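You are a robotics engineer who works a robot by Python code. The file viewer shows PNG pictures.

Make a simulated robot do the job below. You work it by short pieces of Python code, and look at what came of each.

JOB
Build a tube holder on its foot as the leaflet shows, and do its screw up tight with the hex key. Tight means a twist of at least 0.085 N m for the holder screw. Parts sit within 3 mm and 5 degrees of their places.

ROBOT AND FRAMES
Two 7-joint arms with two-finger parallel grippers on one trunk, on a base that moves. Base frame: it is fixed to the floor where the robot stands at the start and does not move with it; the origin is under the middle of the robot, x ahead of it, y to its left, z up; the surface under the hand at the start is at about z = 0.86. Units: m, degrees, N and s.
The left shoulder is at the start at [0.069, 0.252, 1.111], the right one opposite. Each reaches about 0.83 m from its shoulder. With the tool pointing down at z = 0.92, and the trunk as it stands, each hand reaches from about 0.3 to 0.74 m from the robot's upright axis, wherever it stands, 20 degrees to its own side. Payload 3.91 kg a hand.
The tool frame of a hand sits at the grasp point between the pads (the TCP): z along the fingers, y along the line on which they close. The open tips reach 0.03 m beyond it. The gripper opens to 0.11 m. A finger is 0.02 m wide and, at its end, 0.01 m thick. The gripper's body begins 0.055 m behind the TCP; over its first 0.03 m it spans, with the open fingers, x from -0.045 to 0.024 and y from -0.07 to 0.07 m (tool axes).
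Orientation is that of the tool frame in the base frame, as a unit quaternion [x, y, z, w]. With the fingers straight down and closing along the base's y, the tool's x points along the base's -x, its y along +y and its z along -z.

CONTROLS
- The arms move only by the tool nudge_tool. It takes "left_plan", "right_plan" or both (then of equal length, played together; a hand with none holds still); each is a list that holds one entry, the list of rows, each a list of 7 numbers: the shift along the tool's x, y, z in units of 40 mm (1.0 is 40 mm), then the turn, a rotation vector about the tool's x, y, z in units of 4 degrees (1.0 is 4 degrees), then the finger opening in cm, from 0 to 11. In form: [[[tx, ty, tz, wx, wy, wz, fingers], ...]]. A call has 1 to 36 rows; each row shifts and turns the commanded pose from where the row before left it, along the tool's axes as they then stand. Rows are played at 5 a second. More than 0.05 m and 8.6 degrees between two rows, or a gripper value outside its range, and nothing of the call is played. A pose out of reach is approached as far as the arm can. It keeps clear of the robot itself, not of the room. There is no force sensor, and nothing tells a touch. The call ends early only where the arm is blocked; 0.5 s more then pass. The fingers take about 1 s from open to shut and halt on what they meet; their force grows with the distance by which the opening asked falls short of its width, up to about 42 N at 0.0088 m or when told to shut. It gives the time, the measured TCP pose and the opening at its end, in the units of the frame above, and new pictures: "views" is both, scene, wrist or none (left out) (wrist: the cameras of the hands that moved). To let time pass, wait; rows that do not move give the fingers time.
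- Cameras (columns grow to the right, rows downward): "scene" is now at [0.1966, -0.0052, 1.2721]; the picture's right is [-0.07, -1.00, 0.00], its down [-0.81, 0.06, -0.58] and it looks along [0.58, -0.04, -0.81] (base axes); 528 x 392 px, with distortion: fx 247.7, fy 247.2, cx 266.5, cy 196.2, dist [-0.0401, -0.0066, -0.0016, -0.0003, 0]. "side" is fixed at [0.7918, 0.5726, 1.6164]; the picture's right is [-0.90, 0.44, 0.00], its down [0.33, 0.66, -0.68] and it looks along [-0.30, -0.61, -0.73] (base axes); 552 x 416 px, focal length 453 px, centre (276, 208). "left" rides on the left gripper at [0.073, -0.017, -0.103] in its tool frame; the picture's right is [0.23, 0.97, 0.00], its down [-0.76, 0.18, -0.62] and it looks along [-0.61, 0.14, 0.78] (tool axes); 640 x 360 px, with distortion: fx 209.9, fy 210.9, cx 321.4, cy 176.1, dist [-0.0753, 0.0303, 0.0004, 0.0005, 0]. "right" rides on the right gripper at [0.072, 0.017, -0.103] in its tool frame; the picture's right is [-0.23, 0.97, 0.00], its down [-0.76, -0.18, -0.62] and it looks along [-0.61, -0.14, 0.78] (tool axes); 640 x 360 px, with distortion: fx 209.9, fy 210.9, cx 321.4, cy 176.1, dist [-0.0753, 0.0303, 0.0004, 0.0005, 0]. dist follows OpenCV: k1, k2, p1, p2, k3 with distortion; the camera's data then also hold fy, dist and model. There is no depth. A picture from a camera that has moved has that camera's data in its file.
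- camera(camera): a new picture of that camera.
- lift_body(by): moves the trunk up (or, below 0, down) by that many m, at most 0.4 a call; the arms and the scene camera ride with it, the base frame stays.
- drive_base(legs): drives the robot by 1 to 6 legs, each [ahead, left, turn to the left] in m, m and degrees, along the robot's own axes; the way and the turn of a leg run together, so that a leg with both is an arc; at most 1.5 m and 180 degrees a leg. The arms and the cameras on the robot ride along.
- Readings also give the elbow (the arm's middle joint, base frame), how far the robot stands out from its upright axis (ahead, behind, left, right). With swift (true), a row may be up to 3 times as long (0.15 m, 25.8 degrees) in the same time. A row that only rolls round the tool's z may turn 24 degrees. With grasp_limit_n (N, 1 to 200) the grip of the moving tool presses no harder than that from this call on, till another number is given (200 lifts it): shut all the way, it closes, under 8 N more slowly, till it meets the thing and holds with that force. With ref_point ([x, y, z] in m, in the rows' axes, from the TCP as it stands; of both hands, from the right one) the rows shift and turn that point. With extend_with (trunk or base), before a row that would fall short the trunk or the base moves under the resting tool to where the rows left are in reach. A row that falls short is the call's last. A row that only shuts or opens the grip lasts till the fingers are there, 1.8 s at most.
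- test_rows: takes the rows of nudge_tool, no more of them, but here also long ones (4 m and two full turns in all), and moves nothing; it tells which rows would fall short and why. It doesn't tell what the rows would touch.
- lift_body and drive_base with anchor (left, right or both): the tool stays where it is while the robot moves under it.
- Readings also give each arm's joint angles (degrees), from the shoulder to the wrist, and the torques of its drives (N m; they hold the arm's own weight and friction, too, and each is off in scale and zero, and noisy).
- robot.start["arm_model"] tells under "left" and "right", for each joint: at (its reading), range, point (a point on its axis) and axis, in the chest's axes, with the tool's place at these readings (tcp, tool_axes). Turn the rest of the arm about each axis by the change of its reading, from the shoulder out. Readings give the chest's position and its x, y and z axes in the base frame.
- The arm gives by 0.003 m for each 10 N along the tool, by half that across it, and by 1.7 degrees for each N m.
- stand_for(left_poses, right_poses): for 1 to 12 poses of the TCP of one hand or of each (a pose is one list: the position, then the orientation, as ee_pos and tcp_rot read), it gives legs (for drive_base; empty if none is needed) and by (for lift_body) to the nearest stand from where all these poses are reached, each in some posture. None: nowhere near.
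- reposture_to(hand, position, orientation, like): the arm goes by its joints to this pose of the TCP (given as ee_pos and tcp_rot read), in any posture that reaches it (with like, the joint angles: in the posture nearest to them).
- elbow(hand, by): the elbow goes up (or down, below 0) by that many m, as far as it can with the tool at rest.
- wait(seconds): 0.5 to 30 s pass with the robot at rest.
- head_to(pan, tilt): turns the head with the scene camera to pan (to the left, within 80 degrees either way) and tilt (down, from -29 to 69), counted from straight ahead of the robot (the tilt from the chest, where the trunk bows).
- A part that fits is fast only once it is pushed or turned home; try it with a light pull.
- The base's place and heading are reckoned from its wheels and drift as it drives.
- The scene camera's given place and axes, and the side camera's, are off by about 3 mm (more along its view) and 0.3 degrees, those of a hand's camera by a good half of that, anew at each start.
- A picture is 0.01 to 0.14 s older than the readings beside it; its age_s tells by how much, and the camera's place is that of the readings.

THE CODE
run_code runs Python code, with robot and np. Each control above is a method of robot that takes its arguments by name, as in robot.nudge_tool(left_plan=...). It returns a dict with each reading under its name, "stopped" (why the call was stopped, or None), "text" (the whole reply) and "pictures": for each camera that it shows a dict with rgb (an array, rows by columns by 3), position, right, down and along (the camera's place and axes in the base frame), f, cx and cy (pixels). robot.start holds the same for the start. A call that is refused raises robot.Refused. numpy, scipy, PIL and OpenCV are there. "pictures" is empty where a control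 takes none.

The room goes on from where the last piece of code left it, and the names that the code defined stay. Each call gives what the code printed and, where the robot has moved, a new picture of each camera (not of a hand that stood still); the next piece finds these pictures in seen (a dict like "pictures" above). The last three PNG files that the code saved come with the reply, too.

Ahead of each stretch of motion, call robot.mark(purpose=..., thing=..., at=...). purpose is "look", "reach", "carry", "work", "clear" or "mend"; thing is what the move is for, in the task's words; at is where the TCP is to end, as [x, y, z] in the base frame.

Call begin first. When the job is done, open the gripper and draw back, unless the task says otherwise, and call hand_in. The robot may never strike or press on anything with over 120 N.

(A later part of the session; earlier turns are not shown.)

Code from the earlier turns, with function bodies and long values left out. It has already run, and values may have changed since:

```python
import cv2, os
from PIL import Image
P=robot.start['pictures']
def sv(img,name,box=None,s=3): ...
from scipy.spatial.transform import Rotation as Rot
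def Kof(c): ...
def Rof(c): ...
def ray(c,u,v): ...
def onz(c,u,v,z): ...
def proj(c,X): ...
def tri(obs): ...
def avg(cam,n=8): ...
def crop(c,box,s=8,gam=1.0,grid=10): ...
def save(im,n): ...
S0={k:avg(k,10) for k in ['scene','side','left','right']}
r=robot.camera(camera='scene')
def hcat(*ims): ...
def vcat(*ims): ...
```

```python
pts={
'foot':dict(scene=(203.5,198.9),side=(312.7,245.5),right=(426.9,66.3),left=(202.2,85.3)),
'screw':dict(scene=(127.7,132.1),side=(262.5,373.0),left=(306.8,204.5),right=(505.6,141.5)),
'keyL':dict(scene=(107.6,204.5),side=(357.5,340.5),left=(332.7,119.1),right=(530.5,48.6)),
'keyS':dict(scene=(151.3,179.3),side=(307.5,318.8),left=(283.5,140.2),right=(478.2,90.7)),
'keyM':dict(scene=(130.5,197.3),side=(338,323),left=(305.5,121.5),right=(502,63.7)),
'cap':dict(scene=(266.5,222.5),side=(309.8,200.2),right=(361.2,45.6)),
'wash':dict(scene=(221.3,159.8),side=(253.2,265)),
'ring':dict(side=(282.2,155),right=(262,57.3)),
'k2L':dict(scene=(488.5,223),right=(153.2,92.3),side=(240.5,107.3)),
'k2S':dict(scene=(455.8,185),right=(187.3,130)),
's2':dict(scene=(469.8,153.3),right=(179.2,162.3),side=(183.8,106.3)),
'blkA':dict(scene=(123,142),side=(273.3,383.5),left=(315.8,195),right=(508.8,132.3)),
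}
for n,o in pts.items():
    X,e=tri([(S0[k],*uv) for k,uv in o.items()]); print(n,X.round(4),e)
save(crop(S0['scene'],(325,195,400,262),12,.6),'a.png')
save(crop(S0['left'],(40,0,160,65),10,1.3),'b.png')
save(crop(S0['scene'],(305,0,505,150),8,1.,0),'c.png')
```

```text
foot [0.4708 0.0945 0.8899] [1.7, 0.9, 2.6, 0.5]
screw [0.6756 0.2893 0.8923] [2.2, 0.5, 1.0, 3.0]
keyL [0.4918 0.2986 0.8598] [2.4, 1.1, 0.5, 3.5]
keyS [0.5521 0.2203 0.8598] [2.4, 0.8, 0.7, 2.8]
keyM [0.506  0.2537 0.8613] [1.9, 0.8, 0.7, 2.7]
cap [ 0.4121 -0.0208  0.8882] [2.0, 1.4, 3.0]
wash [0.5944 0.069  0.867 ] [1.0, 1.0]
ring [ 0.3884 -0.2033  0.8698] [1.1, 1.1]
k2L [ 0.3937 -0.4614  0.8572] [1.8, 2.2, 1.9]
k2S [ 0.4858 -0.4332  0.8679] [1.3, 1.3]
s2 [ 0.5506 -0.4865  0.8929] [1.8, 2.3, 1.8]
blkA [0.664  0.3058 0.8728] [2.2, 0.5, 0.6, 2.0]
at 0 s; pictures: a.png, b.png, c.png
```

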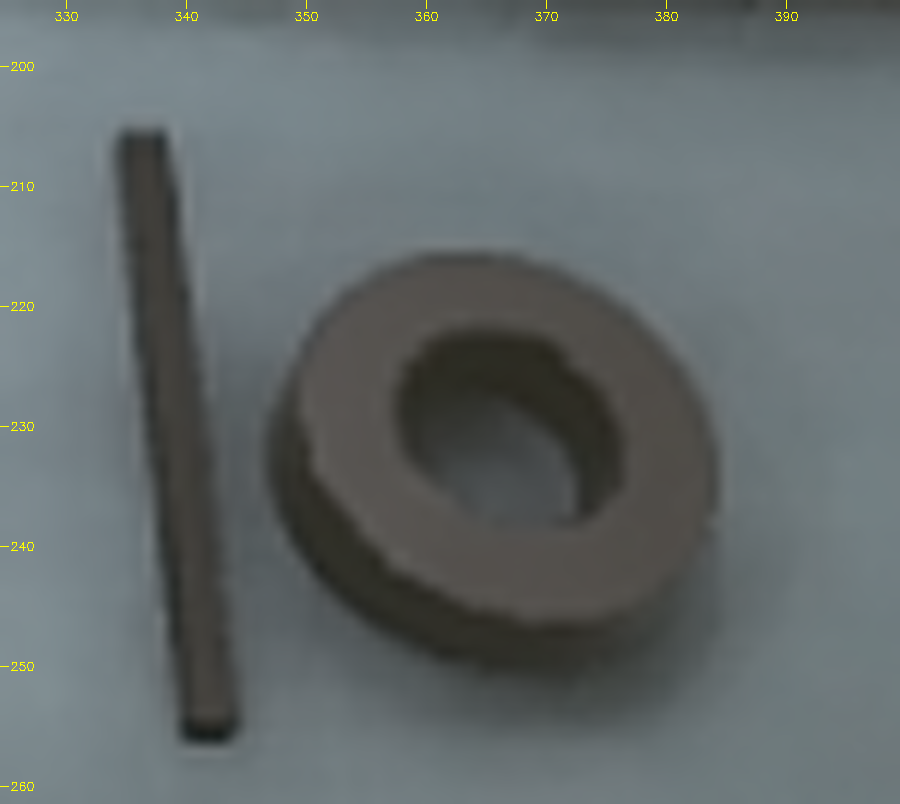

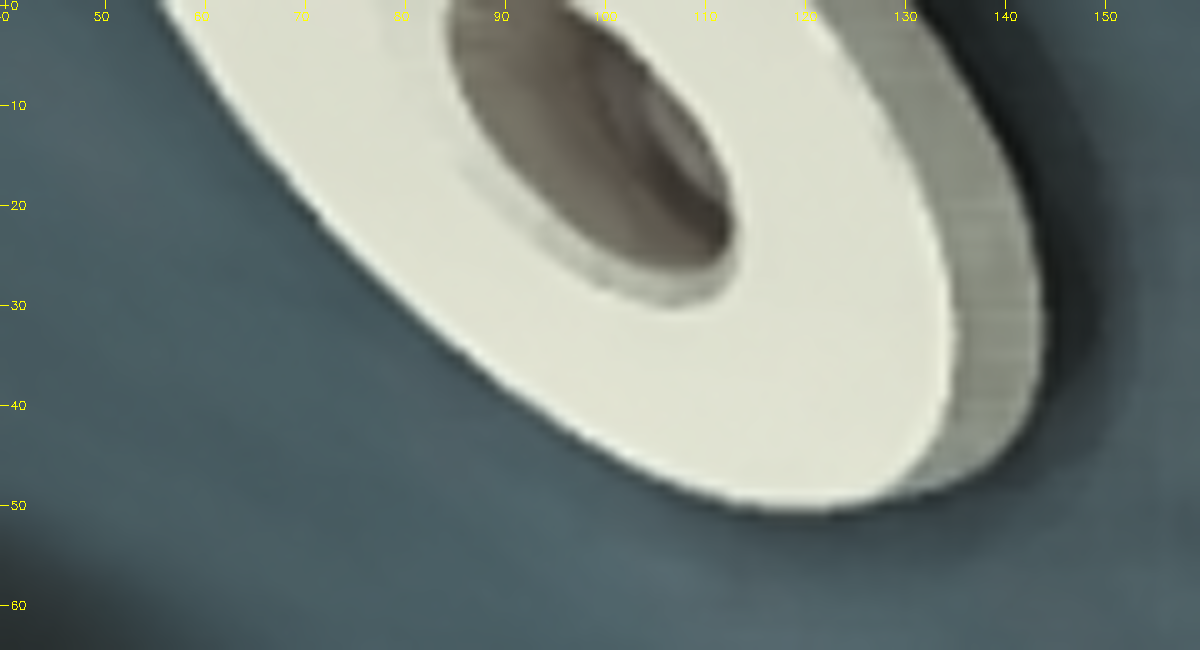

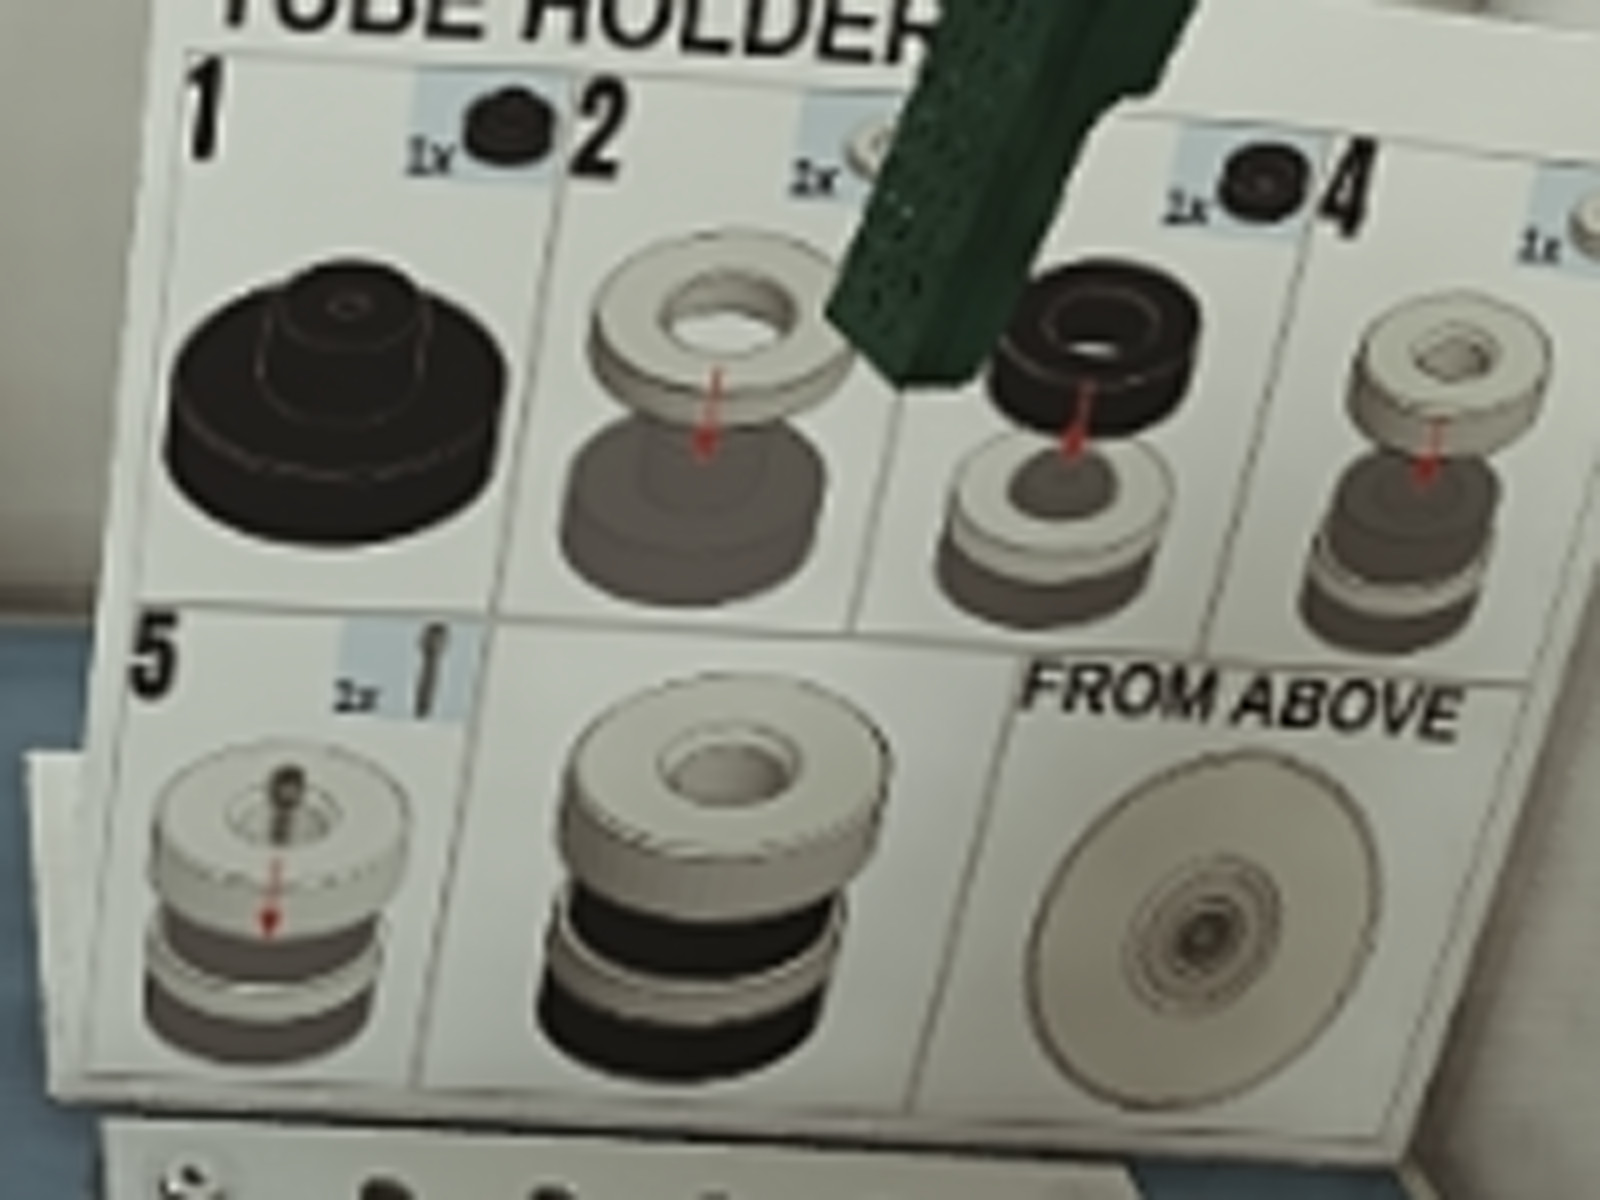

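```python
from scipy.optimize import least_squares
from scipy.ndimage import map_coordinates, gaussian_filter
def corr(c,p):
    # p: shift (mm) and turn (deg) in the camera's own axes
    R=Rof(c); d=dict(c); d['position']=np.array(c['position'])+R.T@np.array(p[:3])/1000
    R2=Rot.from_rotvec(np.radians(p[3:6])).as_matrix().T@R
    d['right'],d['down'],d['along']=R2; return d
pts['ring']['scene']=(366.8,230.3)
cams=['scene','side','left','right']
sig={'scene':[3,3,4,.3,.3,.3],'side':[3,3,4,.3,.3,.3],'left':[1.7,1.7,2,.17,.17,.17],'right':[1.7,1.7,2,.17,.17,.17]}
names=[n for n in pts if n not in('k2S',)]
X0=np.array([tri([(S0[k],*uv) for k,uv in pts[n].items()])[0] for n in names])
def res(x):
    C={k:corr(S0[k],x[6*i:6*i+6]) for i,k in enumerate(cams)}
    X=x[24:].reshape(-1,3)/1000; r=[x[6*i:6*i+6]/sig[k] for i,k in enumerate(cams)]
    for j,n in enumerate(names):
        for k,uv in pts[n].items(): r.append((proj(C[k],X[j])[0]-uv)/.3)
    return np.concatenate(r)
s=least_squares(res,np.r_[np.zeros(24),X0.ravel()*1000],loss='soft_l1')
CP={k:s.x[6*i:6*i+6] for i,k in enumerate(cams)}
for k in cams: print(k,CP[k].round(2))
for n,X in zip(names,s.x[24:].reshape(-1,3)): print(n,X.round(1))
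print(np.sqrt(np.mean(s.fun[24:]**2))*.3)
C0={k:corr(S0[k],CP[k]) for k in cams}
def circ(cen,r,n=90,a0=0,a1=360,R=None):
    a=np.radians(np.linspace(a0,a1,n)); Q=np.c_[r*np.cos(a),r*np.sin(a),0*a]
    if R is not None: Q=Q@R.T
    return np.array(cen)+Q
def draw(c,box,s,curves,gam=.7,col=(255,0,0)):
    im=crop(c,box,s,gam)
    for Q in curves:
        p=(proj(c,Q)-np.array(box[:2])+.5)*s
        for q in p:
            if np.all(np.abs(q)<1e4): cv2.circle(im,(int(round(q[0]-.5)),int(round(q[1]-.5))),1,col,-1)
    return im
def boxof(c,X,h):
    u,v=proj(c,X)[0]; H,W=c['rgb'].shape[:2]
    return (int(max(0,u-h)),int(max(0,v-h)),int(min(W,u+h)),int(min(H,v+h)))
def gray(c):
    if 'g' not in c: c['g']=np.array(c['rgb'],float).mean(2)
    return c['g']
def edges(c,Q,w=2.0,sign=0,thr=3):
    # image edge points next to the projected curve Q; sign>0: brighter to the curve's left normal
    g=gray(c); p=proj(c,Q); t=np.gradient(p,axis=0); t/=np.linalg.norm(t,axis=1)[:,None]+1e-12
    n=np.c_[t[:,1],-t[:,0]]; ss=np.arange(-w-1,w+1.01,.125); out=[]
    H,W=g.shape
    for i in range(len(p)):
        if not(3<p[i,0]<W-4 and 3<p[i,1]<H-4): continue
        v=0
        for o in(-.7,0,.7):
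            q=p[i]+o*t[i]+ss[:,None]*n[i]; v=v+map_coordinates(g,[q[:,1],q[:,0]],order=1)/3
        d=gaussian_filter(v,4,order=1,mode='nearest')*8
        d=np.abs(d) if sign==0 else d*sign
        j=8+np.argmax(d[8:-8])
        if j in(8,len(d)-9) or d[j]<thr: continue
        dd=(d[j-1]-d[j+1])/(2*(d[j-1]-2*d[j]+d[j+1])+1e-12)
        out.append(p[i]+(ss[j]+dd*.125)*n[i])
    return np.array(out).reshape(-1,2)
def rays(c,uv):
    K,D=Kof(c); p=cv2.undistortPointsIter(np.array(uv,float).reshape(-1,1,2),K,D,None,None,(3,50,1e-9))[:,0]
    return np.c_[p,np.ones(len(p))]@Rof(c)
def cres(c,uv,cen,r):
    d=rays(c,uv); o=c['position']; Q=o+d*((cen[2]-o[2])/d[:,2])[:,None]
    return np.linalg.norm(Q[:,:2]-cen[:2],axis=1)-r
def fitc(cs,cen,r,w=2.0,fixz=False,fixr=False,it=3,arcs=None,thr=3):
    x=np.r_[cen,r]*1000.
    for _ in range(it):
        E=[edges(c,circ(x[:3]/1000,x[3]/1000,90,*(arcs[i] if arcs else (0,356))),w,thr=thr) for i,c in enumerate(cs)]
        def f(y): return np.concatenate([cres(c,e,y[:3]/1000,y[3]/1000)*1000 for c,e in zip(cs,E) if len(e)]+[[(y[2]-cen[2]*1000)*100*fixz,(y[3]-r*1000)*100*fixr]])
        s=least_squares(f,x,loss='cauchy',f_scale=.3); x=s.x; w=max(1.2,w*.7)
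    return x,float(np.median(np.abs(s.fun))),[len(e) for e in E]
A=lambda *k:[C0[i] for i in k]
XX=dict(zip(names,s.x[24:].reshape(-1,3)/1000))
for n,cs,cen,r in [('washO',A('scene','side'),XX['wash'],.0325),('washI',A('scene','side'),XX['wash'],.0145),
  ('capO',A('scene','side','right','left'),XX['cap'],.036),('ringO',A('scene','side','right'),XX['ring'],.029),('ringI',A('scene','side','right'),XX['ring'],.015),
  ('footO',A('scene','side','right','left'),XX['foot']-[0,0,.016],.0325),('boss',A('scene','side','right','left'),XX['foot'],.0145)]:
    x,e,m=fitc(cs,cen,r,thr=1.5); print(n,x.round(1),round(e,2),m)
```

```text
scene [-0.3   0.61 -1.18 -0.1   0.   -0.12]
side [ 0.22 -0.48 -1.07  0.13  0.07 -0.01]
left [-0.22 -0.65 -0.72  0.04 -0.05  0.03]
right [ 0.48  0.59  1.4  -0.1   0.05  0.06]
foot [469.6  94.2 891.5]
screw [674.3 288.6 893.1]
keyL [490.6 298.  861.1]
keyS [551.  219.7 861. ]
keyM [505.  253.  862.4]
cap [411.1 -20.6 890.7]
wash [591.9  68.7 868.1]
ring [ 389.3 -199.9  877.5]
k2L [ 393.3 -458.3  861.2]
s2 [ 549.4 -483.6  896.2]
blkA [662.7 305.1 873.7]
0.15904198747386092
washO [592.   68.6 868.2  34.7] 0.25 [90, 90]
washI [592.   68.6 868.1  16.2] 0.2 [90, 90]
capO [411.8 -20.8 890.1  37. ] 0.33 [89, 88, 90, 51]
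ringO [ 389.7 -200.3  877.6   31.3] 0.33 [86, 85, 81]
ringI [ 389.4 -199.6  878.5   17.1] 0.39 [83, 73, 76]
footO [469.8  94.  875.3  34. ] 0.33 [87, 84, 84, 88]
boss [469.5  94.1 891.9  14.7] 0.4 [80, 71, 90, 90]
at 0 s; pictures: none, as the robot has not moved
```

```python
ZT=.859
foot=np.array([.4696,.0941]); wash=np.array([.592,.0686]); ring=np.array([.3895,-.200]); cap=np.array([.4115,-.0207])
def cc(p,z,r,n=50): return circ([p[0],p[1],z],r,n)
M={'foot':[cc(foot,.8755,.034),cc(foot,ZT,.034),cc(foot,.8917,.015),cc(foot,.8755,.015),cc(foot,.8917,.003,12)],
 'wash':[cc(wash,.868,.0345),cc(wash,ZT,.0345),cc(wash,.868,.016),cc(wash,ZT,.016)],
 'ring':[cc(ring,.8777,.031),cc(ring,ZT,.031),cc(ring,.8777,.016),cc(ring,ZT,.016)],
 'cap':[cc(cap,.8903,.037),cc(cap,.870,.037),cc(cap,.8903,.014),cc(cap,.8875,.0115)]}
def sheet(cs,X,curves,h,s,gam=.7): return hcat(*[draw(c,boxof(c,X,h),s,curves,gam) for c in cs])
save(vcat(sheet(A('scene','side','left'),[*foot,.875],M['foot'],27,10),sheet(A('scene','side','right'),[*ring,.87],M['ring'],27,10)),'a.png')
save(vcat(sheet(A('scene','side','right'),[*cap,.88],M['cap'],27,10,1),sheet(A('scene','side','left'),[*wash,.865],M['wash'],27,10,1)),'b.png')
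save(draw(C0['left'],(40,0,160,65),10,M['cap'],1.),'c.png')
```

```text
at 0 s; pictures: a.png, b.png, c.png
```

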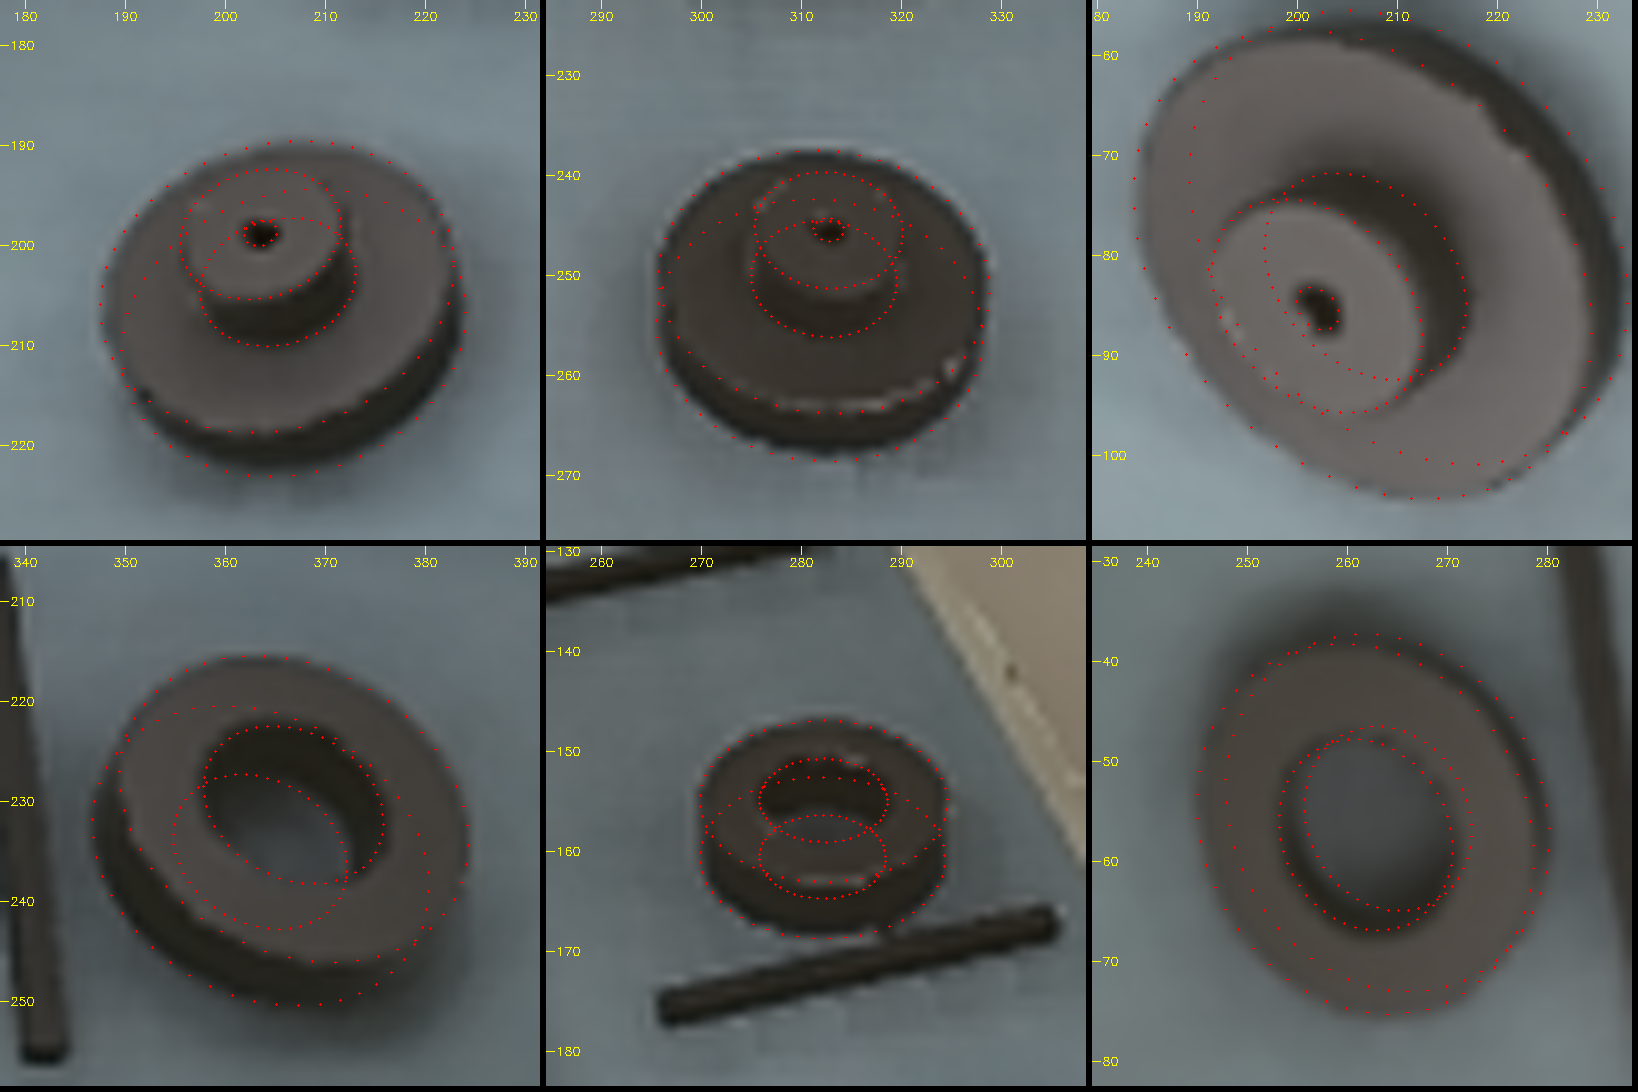

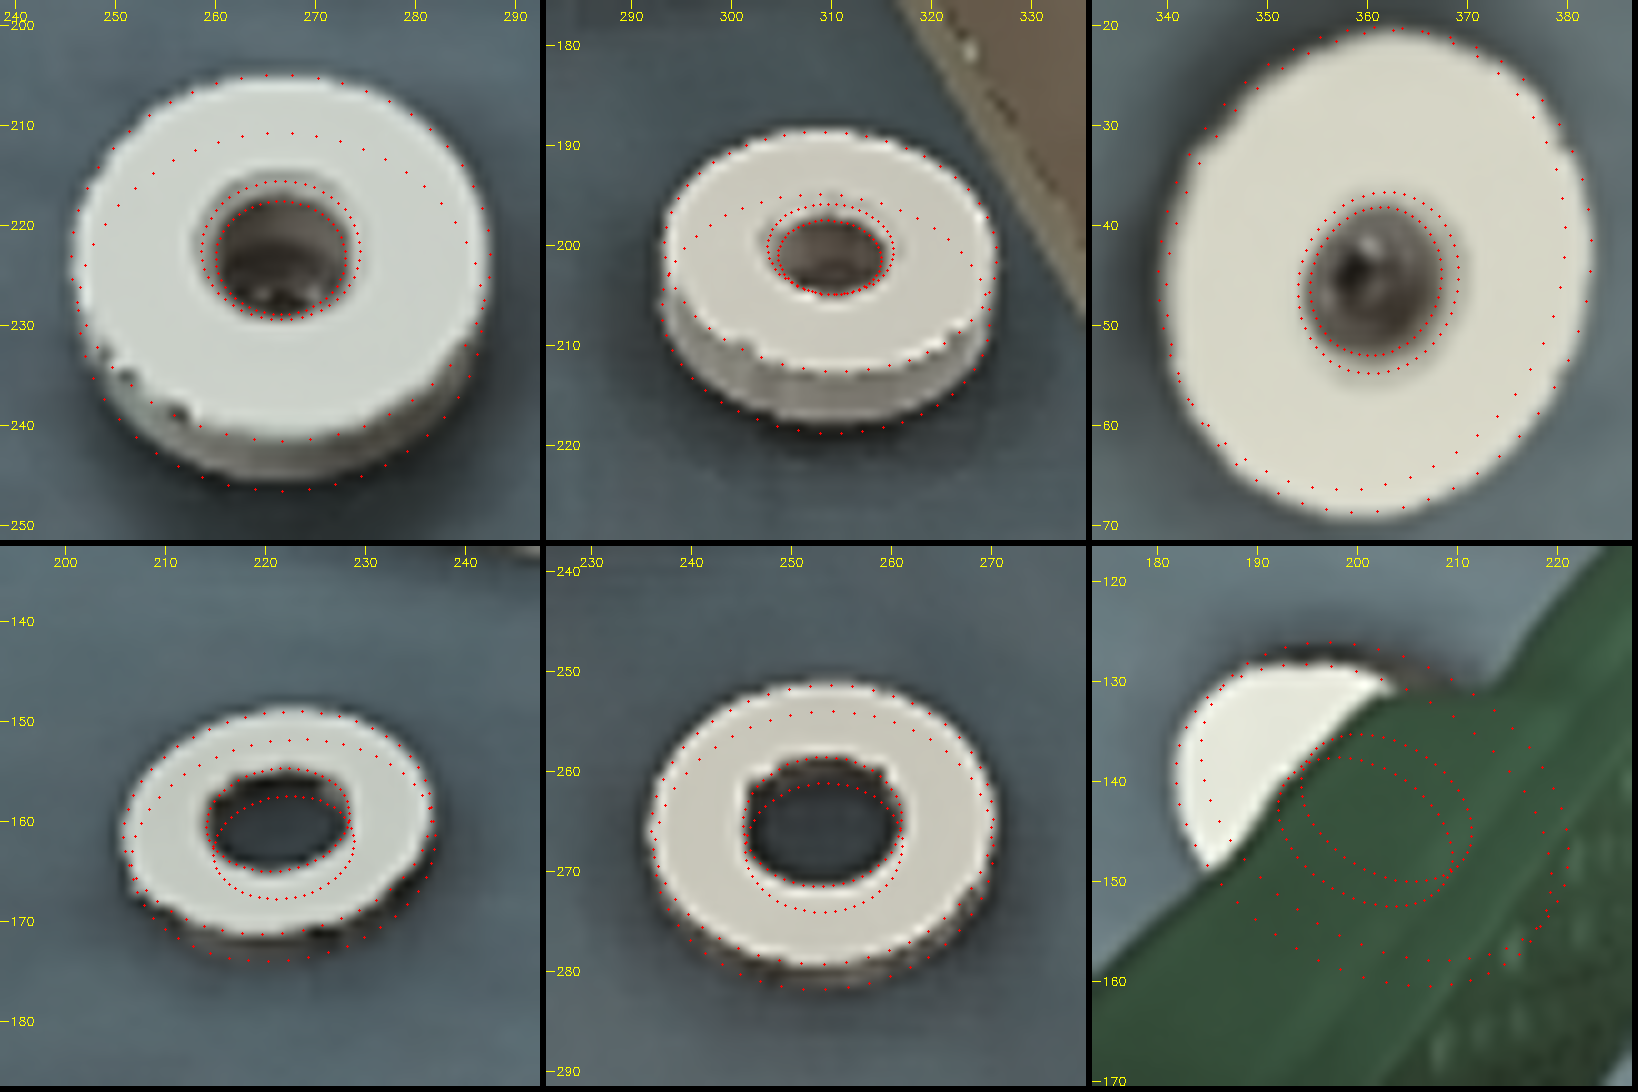

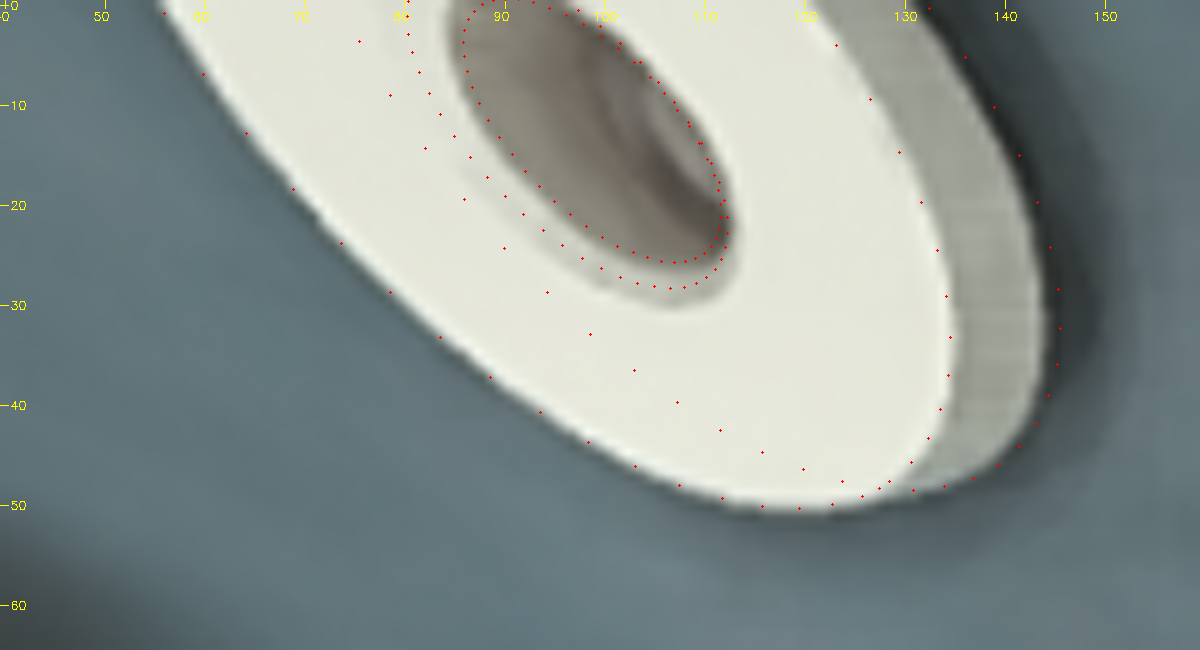

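```python
from scipy.spatial.transform import Slerp
from scipy.ndimage import gaussian_filter1d
ZT=.860
st=robot.start
R0=np.array([[-1.,0,0],[0,1,0],[0,0,-1]])
def Rz(a): return Rot.from_euler('z',a,degrees=True).as_matrix()
def Rax(ax,a): ax=np.array(ax,float); return Rot.from_rotvec(ax/np.linalg.norm(ax)*np.radians(a)).as_matrix()
def down(yaw): return Rz(yaw)@R0
def meas(r,h): return np.array(r[h+'_ee_pos'],float),Rot.from_quat(r[h+'_tcp_rot']).as_matrix()
cmd={h:[*meas(st,h),11.0] for h in('left','right')}
last=st
def path(start,wps,v=.035,w=7.,rnd=.012,n=None):
    # smooth list of poses (p,R,grip) through the waypoints
    W=[start]+[[np.array(a,float),b,c] for a,b,c in wps]; P_=[];Q_=[];G_=[];T=[0]
    for a,b in zip(W[:-1],W[1:]):
        ang=np.degrees(np.linalg.norm(Rot.from_matrix(a[1].T@b[1]).as_rotvec()))
        T.append(T[-1]+max(np.linalg.norm(b[0]-a[0])/v,ang/w,1e-3))
    T=np.array(T); N=801; t=np.linspace(0,T[-1],N)
    Pp=np.array([np.interp(t,T,[x[0][i] for x in W]) for i in range(3)]).T
    G=np.interp(t,T,[x[2] for x in W])
    Q=Slerp(T,Rot.from_matrix([x[1] for x in W]))(np.clip(t,0,T[-1])).as_quat()
    for i in range(1,N):
        if Q[i]@Q[i-1]<0: Q[i]*=-1
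    if len(W)>2 and rnd>0:
        sg=min(rnd/v/T[-1]*N,N/8); k=int(4*sg)+1
        def sm(Z):
            E=np.vstack([2*Z[0]-Z[k:0:-1],Z,2*Z[-1]-Z[-2:-k-2:-1]]); return gaussian_filter1d(E,sg,axis=0)[k:-k]
        Pp=sm(Pp);Q=sm(Q)
    if n is None: n=max(2,int(np.ceil(T[-1]+1.5)))
    vel=np.minimum(1,np.minimum(np.arange(n)+.8,n-np.arange(n)-.4)/2.); s=np.cumsum(vel)/vel.sum()*T[-1]
    out=[]
    for x in s:
        p=np.array([np.interp(x,t,Pp[:,i]) for i in range(3)]); q=np.array([np.interp(x,t,Q[:,i]) for i in range(4)])
        out.append([p,Rot.from_quat(q).as_matrix(),float(np.interp(x,t,G))])
    out[-1]=[W[-1][0].copy(),W[-1][1].copy(),W[-1][2]]
    return out
def torows(start,poses):
    rows=[];p,R=start[0],start[1]
    for p2,R2,g in poses:
        rows.append([*map(float,R.T@(p2-p)/.04),*map(float,np.degrees(Rot.from_matrix(R.T@R2).as_rotvec())/4),float(g)]);p,R=p2,R2
    return rows
def show(r,hs=('left','right')):
    for h in hs:
        p,R=meas(r,h); e=np.degrees(Rot.from_matrix(R@cmd[h][1].T).as_rotvec())
        print(h,'pos',p.round(4),'err mm',((p-cmd[h][0])*1000).round(1),'deg',e.round(2),'open',r[h+'_gripper_width'],'q',r[h+'_joint angles'],'tau',r[h+'_joint torques'])
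    print('clock',r['clock'],'stopped',r['stopped'],'chest',r['chest position'])
LOG=[]
def play(views='none',quiet=False,kw={},**plans):
    global last
    a={h+'_plan':[torows(cmd[h],ps)] for h,ps in plans.items()}
    r=robot.nudge_tool(views=views,**a,**kw); last=r; LOG.append(r)
    for h,ps in plans.items(): cmd[h]=[ps[-1][0].copy(),ps[-1][1].copy(),ps[-1][2]]
    if r['stopped']: print('STOPPED',r['text'])
    if not quiet: show(r,list(plans))
    return r
def go(h,wps,kw={},quiet=False,**k): return play(kw=kw,quiet=quiet,**{h:path(cmd[h],wps,**k)})
def grip(h,g,**kw): return play(kw=kw,**{h:[[cmd[h][0],cmd[h][1],g]]})
def test(h,wps,start=None):
    ps=[[np.array(a,float),b,c] for a,b,c in wps]
    r=robot.test_rows(**{h+'_plan':[torows(cmd[h],ps)]}); print(r['text']); return r
r=test('left',[([*wash,.95],down(0),8.6),([*wash,.892],down(0),8.6),([*wash,.95],down(0),8.6),([*foot,.95],down(0),8.6),([*foot,.907],down(0),8.6),([*foot,1.0],down(0),8.6),([.674,.289,.97],down(0),3),([.674,.289,.915],down(0),3)])
print(r.keys())
r=test('right',[([*ring,.97],down(70),8.6),([*ring,.894],down(70),8.6),([*ring,.96],down(70),8.6),([*foot,.96],down(70),8.6),([*foot,.917],down(70),8.6),([*foot,.98],down(70),8.6),([*cap,.98],down(70),8.6),([*cap,.90],down(70),8.6)])
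r=test('right',[([*ring,.97],down(90),8.6),([*ring,.894],down(90),8.6),([*ring,.96],down(90),8.6),([*foot,.96],down(90),8.6),([*foot,.917],down(90),8.6),([*foot,.98],down(90),8.6),([*cap,.98],down(90),8.6),([*cap,.90],down(90),8.6)])
```

```text
every row is in reach
dict_keys(['stopped', 'text', 'every row is in reach', 'pictures'])
every row is in reach
right hand would fall short: row 1, 2, 3, 4, 5, 6, 7, 8 (row 1: joint 6, 7 at its end (1 is at the shoulder); short by 0.042 m and 15.0 degrees; another posture of the arm reaches the last pose; with extend_with the robot looks for a place from which the rows are in reach)
at 0 s; pictures: scene, side
```

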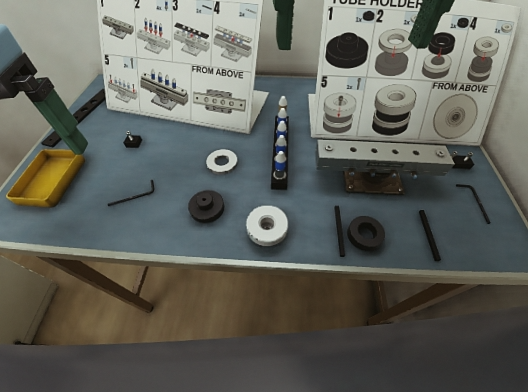

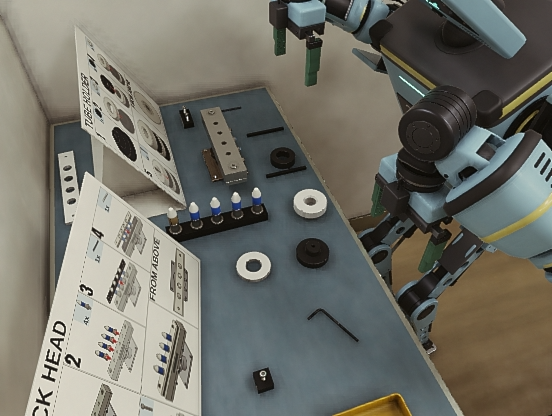

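```python
for n,uv in dict(lfBL=(107,109),lfBR=(250,133),rfBL=(314,137),rfBR=(481,145),rackN=(278.5,189),rodA=(336.3,206),rodB=(342,256),rod2A=(421,211),rod2B=(438,260),edge1=(100,255),edge2=(266,262),edge3=(400,268),trayA=(84,160),trayB=(52,206),mfA=(317,168),mfB=(446,175)).items(): print(n,onz(C0['scene'],*uv,.861).round(3))
print('lf top right',onz(C0['side'],200,260,.861).round(3))
print('tube1',tri([(C0['scene'],280.5,151),(C0['side'],255.7,187.3),(C0['right'],354.5,122)]))
print('man',tri([(C0['scene'],317.5,140.5),(C0['side'],225.5,173)]))
AM=st['arm_model']
def fk(h,q,chest=None):
    m=AM[h]; R=np.eye(3); t=np.zeros(3); J=[];O=[]
    for a,p,q0,qi in zip(m['axis'],m['point'],m['at'],q):
        a=np.array(a)/np.linalg.norm(a); p=np.array(p); J.append(R@a); O.append(R@p+t)
        Ri=Rot.from_rotvec(a*np.radians(qi-q0)).as_matrix(); t=R@(p-Ri@p)+t; R=R@Ri
    Rt=np.array(m['tool_axes']).T; U,_,Vt=np.linalg.svd(Rt); Rt=U@Vt
    r=chest or last; Rc=np.array(r['chest axes']).T; pc=np.array(r['chest position'])
    return pc+Rc@(R@np.array(m['tcp'])+t),Rc@R@Rt,[pc+Rc@o for o in O]
for h in AM: print(fk(h,st[h+'_joint angles'])[:2])
def ik(h,p,R,q0,wq=.002):
    rg=np.array(AM[h]['range']); q0=np.clip(np.array(q0,float),rg[:,0]+.01,rg[:,1]-.01)
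    def f(q):
        a,b,_=fk(h,q); return np.r_[(a-p)*1000,np.degrees(Rot.from_matrix(b@R.T).as_rotvec())*3,(q-q0)*wq]
    s=least_squares(f,q0,bounds=(rg[:,0],rg[:,1])); return s.x,np.abs(s.fun[:6]).max()
for y in (0,40,60,70): print(y,[np.round(x,0) for x in ik('right',np.r_[ring,.894],down(y),st['right_joint angles'])],[np.round(x,0) for x in ik('right',np.r_[foot,.92],down(y),st['right_joint angles'])])
for y in (-40,0,40,107): print(y,[np.round(x,0) for x in ik('left',np.r_[wash,.894],down(y),st['left_joint angles'])],[np.round(x,0) for x in ik('left',np.r_[.505,.253,.89],down(y),st['left_joint angles'])])
```

```text
lfBL [0.822 0.401 0.861]
lfBR [0.687 0.002 0.861]
rfBL [ 0.661 -0.156  0.861]
rfBR [ 0.609 -0.576  0.861]
rackN [ 0.506 -0.052  0.861]
rodA [ 0.456 -0.163  0.861]
rodB [ 0.351 -0.149  0.861]
rod2A [ 0.431 -0.331  0.861]
rod2B [ 0.329 -0.318  0.861]
edge1 [0.381 0.279 0.861]
edge2 [ 0.35  -0.015  0.861]
edge3 [ 0.322 -0.244  0.861]
trayA [0.623 0.393 0.861]
trayB [0.494 0.416 0.861]
mfA [ 0.559 -0.144  0.861]
mfB [ 0.519 -0.431  0.861]
lf top right [0.683 0.004 0.861]
tube1 (array([ 0.52494264, -0.05539896,  0.94966579]), [1.7, 1.5, 2.6])
man (array([ 0.56293356, -0.13363406,  0.94002375]), [1.6, 1.6])
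(array([0.42503479, 0.26256467, 1.10155336]), array([[-9.99998045e-01, -6.33247012e-04, -9.80928922e-05],
       [-6.33336149e-04,  9.99999394e-01,  8.99977595e-04],
       [ 9.75229247e-05,  9.00037961e-04, -9.99997840e-01]]))
(array([ 0.42256484, -0.09493268,  1.20792192]), array([[-9.99996949e-01,  1.49708157e-03, -6.00701637e-04],
       [ 1.49660030e-03,  9.99998556e-01,  8.05179383e-04],
       [ 6.01906188e-04,  8.04277916e-04, -9.99997745e-01]]))
0 [array([ 114.,   52.,  -90.,  130.,  -95.,   89., -102.]), np.float64(0.0)] [array([121.,  -3., -92.,  80., -88.,  88., -97.]), np.float64(0.0)]
40 [array([ 115.,   52.,  -91.,  130.,  -94.,   89., -142.]), np.float64(0.0)] [array([ 120.,   -3.,  -92.,   80.,  -88.,   89., -137.]), np.float64(0.0)]
60 [array([ 115.,   52.,  -91.,  130.,  -94.,   88., -162.]), np.float64(0.0)] [array([ 120.,   -3.,  -92.,   80.,  -88.,   89., -157.]), np.float64(0.0)]
70 [array([ 116.,   52.,  -92.,  130.,  -94.,   88., -172.]), np.float64(0.0)] [array([ 120.,   -3.,  -92.,   80.,  -89.,   89., -167.]), np.float64(0.0)]
-40 [array([ 113.,   15.,  -85.,   72.,  -96.,   92., -163.]), np.float64(0.0)] [array([ 108.,   50.,  -81.,  105.,  -97.,   93., -165.]), np.float64(0.0)]
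0 [array([ 113.,   15.,  -84.,   72.,  -97.,   92., -124.]), np.float64(0.0)] [array([ 107.,   50.,  -80.,  105.,  -97.,   93., -125.]), np.float64(0.0)]
40 [array([112.,  15., -83.,  72., -98.,  93., -84.]), np.float64(0.0)] [array([106.,  50., -78., 105., -98.,  94., -85.]), np.float64(0.0)]
107 [array([ 110.,   14.,  -80.,   72., -101.,   95.,  -17.]), np.float64(0.0)] [array([104.,  49., -76., 105., -99.,  95., -18.]), np.float64(0.0)]
at 0 s; pictures: none, as the robot has not moved
```

```python
robot.mark(purpose='reach',thing='white washer',at=[*wash,.892])
r=go('left',[([wash[0]-.01,wash[1]+.012,.985],down(0),8.8),([*wash,.935],down(0),8.6)],v=.04)
def shot(k,n=6):
    c=avg(k,n); c['r']=last; 
    if k in cmd: c['cmd']=[cmd[k][0].copy(),cmd[k][1].copy()]
    return c
L1=shot('left'); cL1=corr(L1,CP['left'])
p,R=meas(last,'left'); print('cam in tool',R.T@(L1['position']-p),Rof(L1)@R)
M['wash']=[cc(wash,.868,.034),cc(wash,ZT,.034),cc(wash,.868,.016),cc(wash,ZT,.016)]
save(draw(cL1,(200,60,460,260),5,M['wash'],1),'a.png')
for rr in(.0345,.016): print(fitc([cL1],np.r_[wash,.868],rr,fixz=True,w=3), fitc([cL1,C0['scene'],C0['side']],np.r_[wash,.868],rr,w=3))
```

```text
left pos [0.5915 0.067  0.937 ] err mm [-0.5 -1.6  2. ] deg [-0.34  0.11  0.11] open 0.086 q [121.3, 14.9, -90.7, 71.6, -87.5, 90.4, -123.1] tau [22.05, -0.06, 8.0, -0.86, 0.04, -0.12, 0.02]
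clock 2.6 stopped None chest [0.0517, 0.0005, 1.1195]
cam in tool [ 0.07263963 -0.01667523 -0.10325633] [[ 2.27593315e-01  9.73755862e-01  8.97206997e-04]
 [-7.62730221e-01  1.78843504e-01 -6.21496269e-01]
 [-6.05346094e-01  1.40764069e-01  7.83416609e-01]]
(array([592.60029498,  69.51502259, 868.00000081,  34.74696222]), 0.10209296951860236, [90]) (array([592.07908577,  69.13112599, 868.76208849,  34.72925336]), 0.24499030497027174, [89, 90, 90])
(array([592.30573092,  69.50505249, 868.00000084,  16.54628415]), 0.1032181080574731, [90]) (array([592.03004185,  68.79261542, 868.32643191,  16.27281174]), 0.308830445742668, [87, 90, 90])
at 3 s; pictures: scene, left, side, a.png
```

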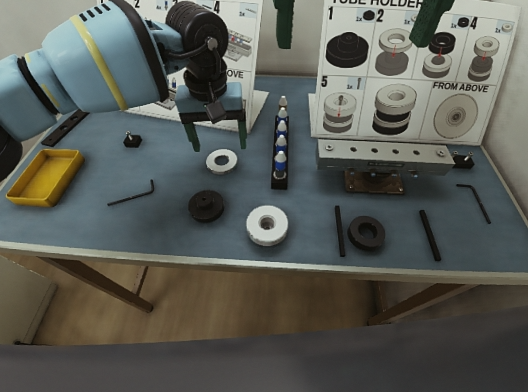

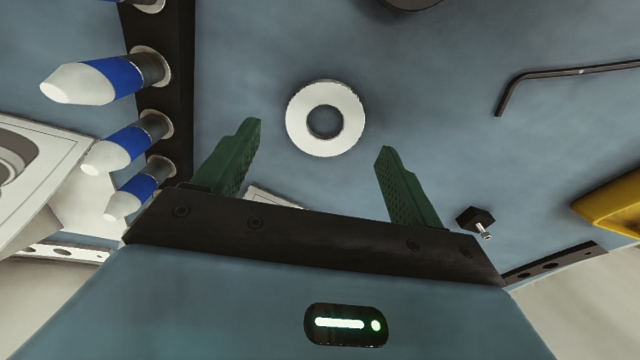

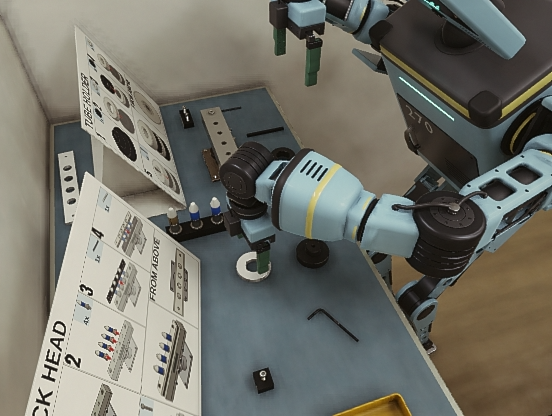

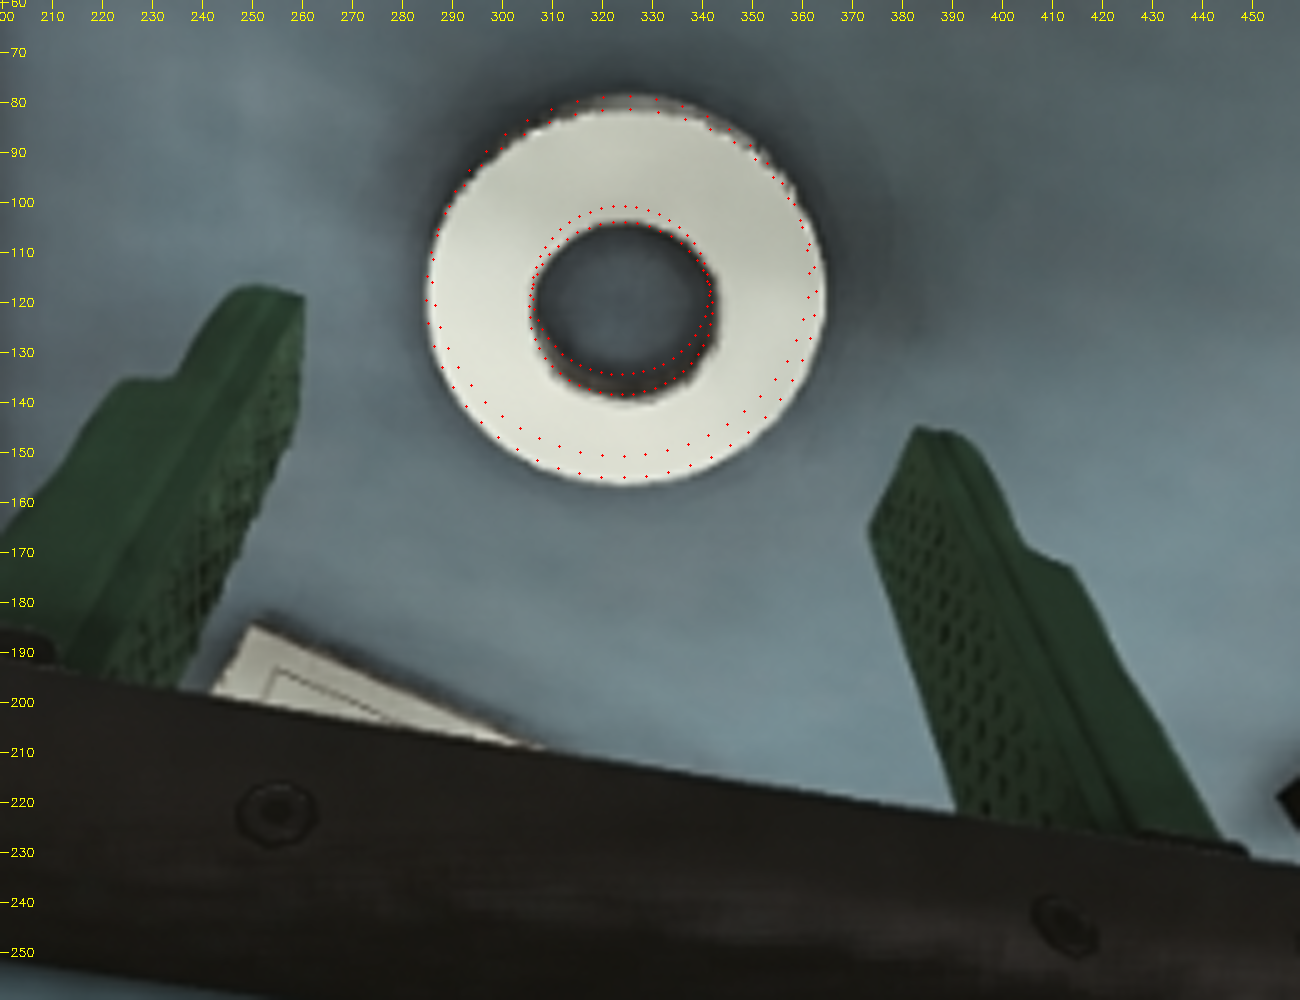

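```python
def mount(c,r,h):
    p,R=meas(r,h); return R.T@(c['position']-p),Rof(c)@R
for h in cmd: print(h,mount(P[h],st,h))
print(L1['position'],seen['left']['position'])
wash=np.array([.5924,.0693])
r=go('left',[([wash[0]+.0003,wash[1]+.001,.8915],down(0),8.2)],v=.02)
if last['left_ee_pos'][2]<.8945:
    r=grip('left',0,grasp_limit_n=25)
L2=shot('left'); cL2=corr(L2,CP['left'])
print(mount(L2,last,'left'))
M['wash']=[cc(wash,.868,.034),cc(wash,ZT,.034),cc(wash,.868,.016),cc(wash,ZT,.016)]
save(draw(cL2,(220,70,440,240),5,M['wash'],1),'a.png')
for rr in(.0345,.016): print(fitc([cL2],np.r_[wash,.868],rr,fixz=True,w=3))
```

```text
left (array([ 0.073     , -0.01609297, -0.10353239]), array([[ 0.22829597,  0.9735885 ,  0.00252616],
       [-0.76146826,  0.18017168, -0.62265902],
       [-0.6066688 ,  0.14022695,  0.78248921]]))
right (array([ 0.0713    ,  0.01700437, -0.1021662 ]), array([[-0.22877695,  0.97347809,  0.00123204],
       [-0.76229323, -0.178359  , -0.62217128],
       [-0.60545036, -0.14327763,  0.78288018]]))
[0.5191 0.0508 1.0405] [0.5191 0.0508 1.0405]
left pos [0.5912 0.0714 0.894 ] err mm [-1.5  1.1  2.5] deg [-0.34  0.11  0.11] open 0.082 q [117.6, 15.2, -92.3, 71.5, -90.2, 86.8, -123.5] tau [21.89, -0.71, 8.06, -0.92, 0.04, -0.14, 0.03]
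clock 3.8 stopped None chest [0.0517, 0.0004, 1.1195]
left pos [0.5911 0.0714 0.894 ] err mm [-1.6  1.1  2.5] deg [-0.34  0.11  0.11] open 0.0676 q [117.6, 15.2, -92.3, 71.5, -90.2, 86.8, -123.5] tau [22.35, -1.07, 7.76, -1.0, 0.04, 0.01, -0.04]
clock 4.5 stopped None chest [0.0516, 0.0004, 1.1195]
(array([ 0.07194003, -0.01707543, -0.10305533]), array([[ 0.22692378,  0.97391197,  0.0010334 ],
       [-0.76220955,  0.17825693, -0.62230303],
       [-0.60625259,  0.14042769,  0.78277575]]))
(array([592.33809625,  70.78235536, 868.00000142,  34.82065828]), 0.13774955080706613, [89])
(array([591.91337077,  70.6505176 , 868.00000094,  16.56488517]), 0.07479609617094818, [87])
at 5 s; pictures: scene, left, side, a.png
```

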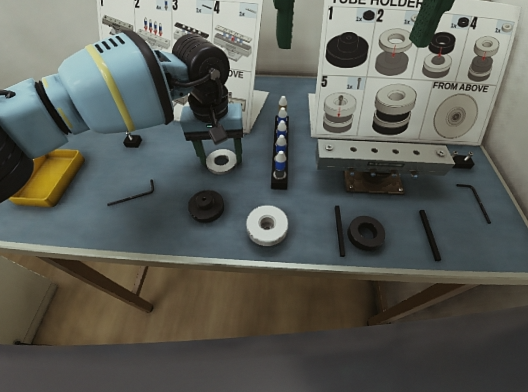

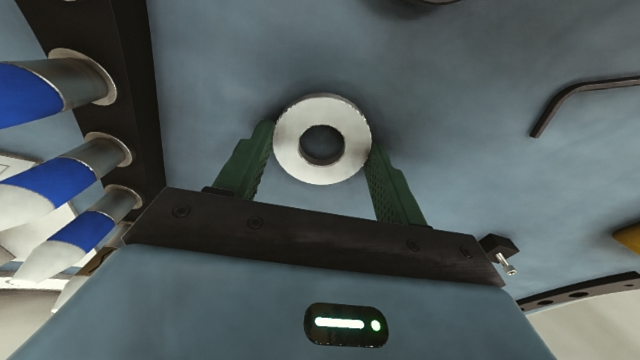

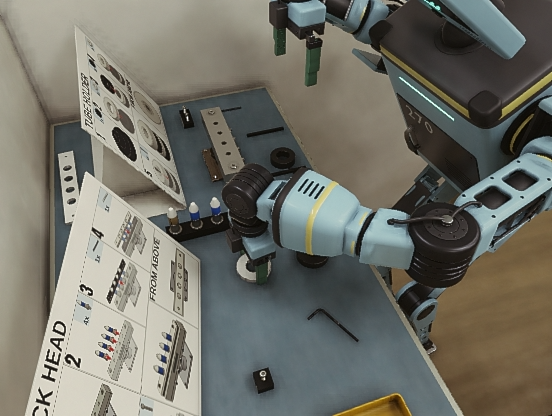

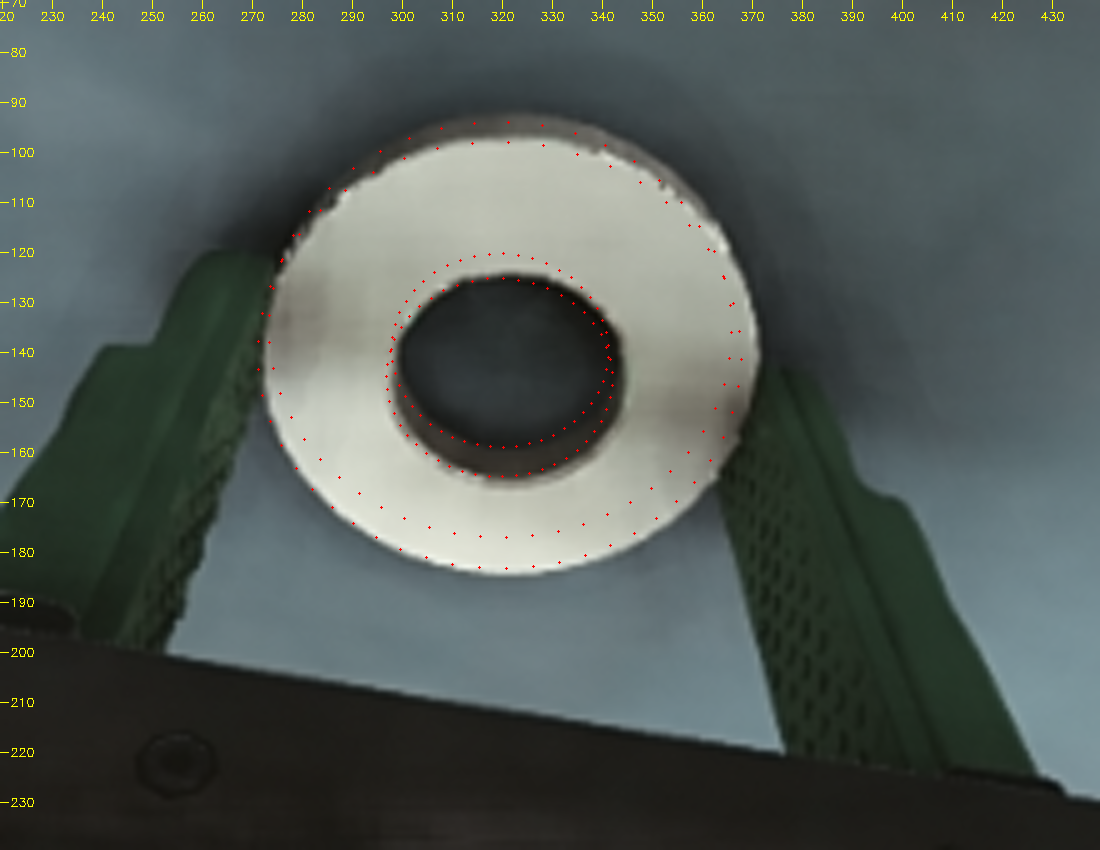

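```python
robot.mark(purpose='carry',thing='white washer onto the foot',at=[*foot,.910])
r=go('left',[([wash[0]-.004,wash[1]+.002,.95],down(0),0),([foot[0]+.012,foot[1]-.002,.952],down(0),0),([*foot,.934],down(0),0)],v=.03)
L3=shot('left'); cL3=corr(L3,CP['left'])
print(mount(L3,last,'left'))
def rel(cA,cB,X):
    # a point that rides with the hand: from picture A's moment to picture B's
    return cB['position']+Rof(cB).T@(Rof(cA)@(np.array(X)-cA['position']))
wc=rel(cL2,cL3,[.5921,.0707,.868]); print('washer top now',wc)
for rr in(.0345,.016): print(fitc([cL3],wc,rr,fixz=True,w=3))
save(draw(cL3,(220,60,440,240),6,M['foot']+[circ(wc,.0165)],.7),'a.png')
```

```text
left pos [0.4686 0.0935 0.9347] err mm [-1.  -0.6  0.7] deg [-0.34  0.11  0.23] open 0.0676 q [123.4, 29.3, -91.8, 106.9, -86.4, 88.8, -102.3] tau [19.07, -0.58, 8.14, -1.36, 0.1, 0.04, -0.06]
clock 6.6 stopped None chest [0.0531, -0.0004, 1.116]
(array([ 0.07246381, -0.01522137, -0.10166497]), array([[ 2.27360123e-01,  9.73810736e-01, -1.56694048e-04],
       [-7.61815414e-01,  1.77764355e-01, -6.22926247e-01],
       [-6.06584413e-01,  1.41747960e-01,  7.82280554e-01]]))
washer top now [0.46912426 0.09485181 0.90735739]
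(array([469.28531574,  94.94319019, 907.35739644,  34.89397088]), 0.13275883708446096, [84])
(array([468.8931621 ,  94.89243647, 907.35739638,  16.61345438]), 0.12160787877946166, [86])
at 7 s; pictures: scene, left, side, a.png
```

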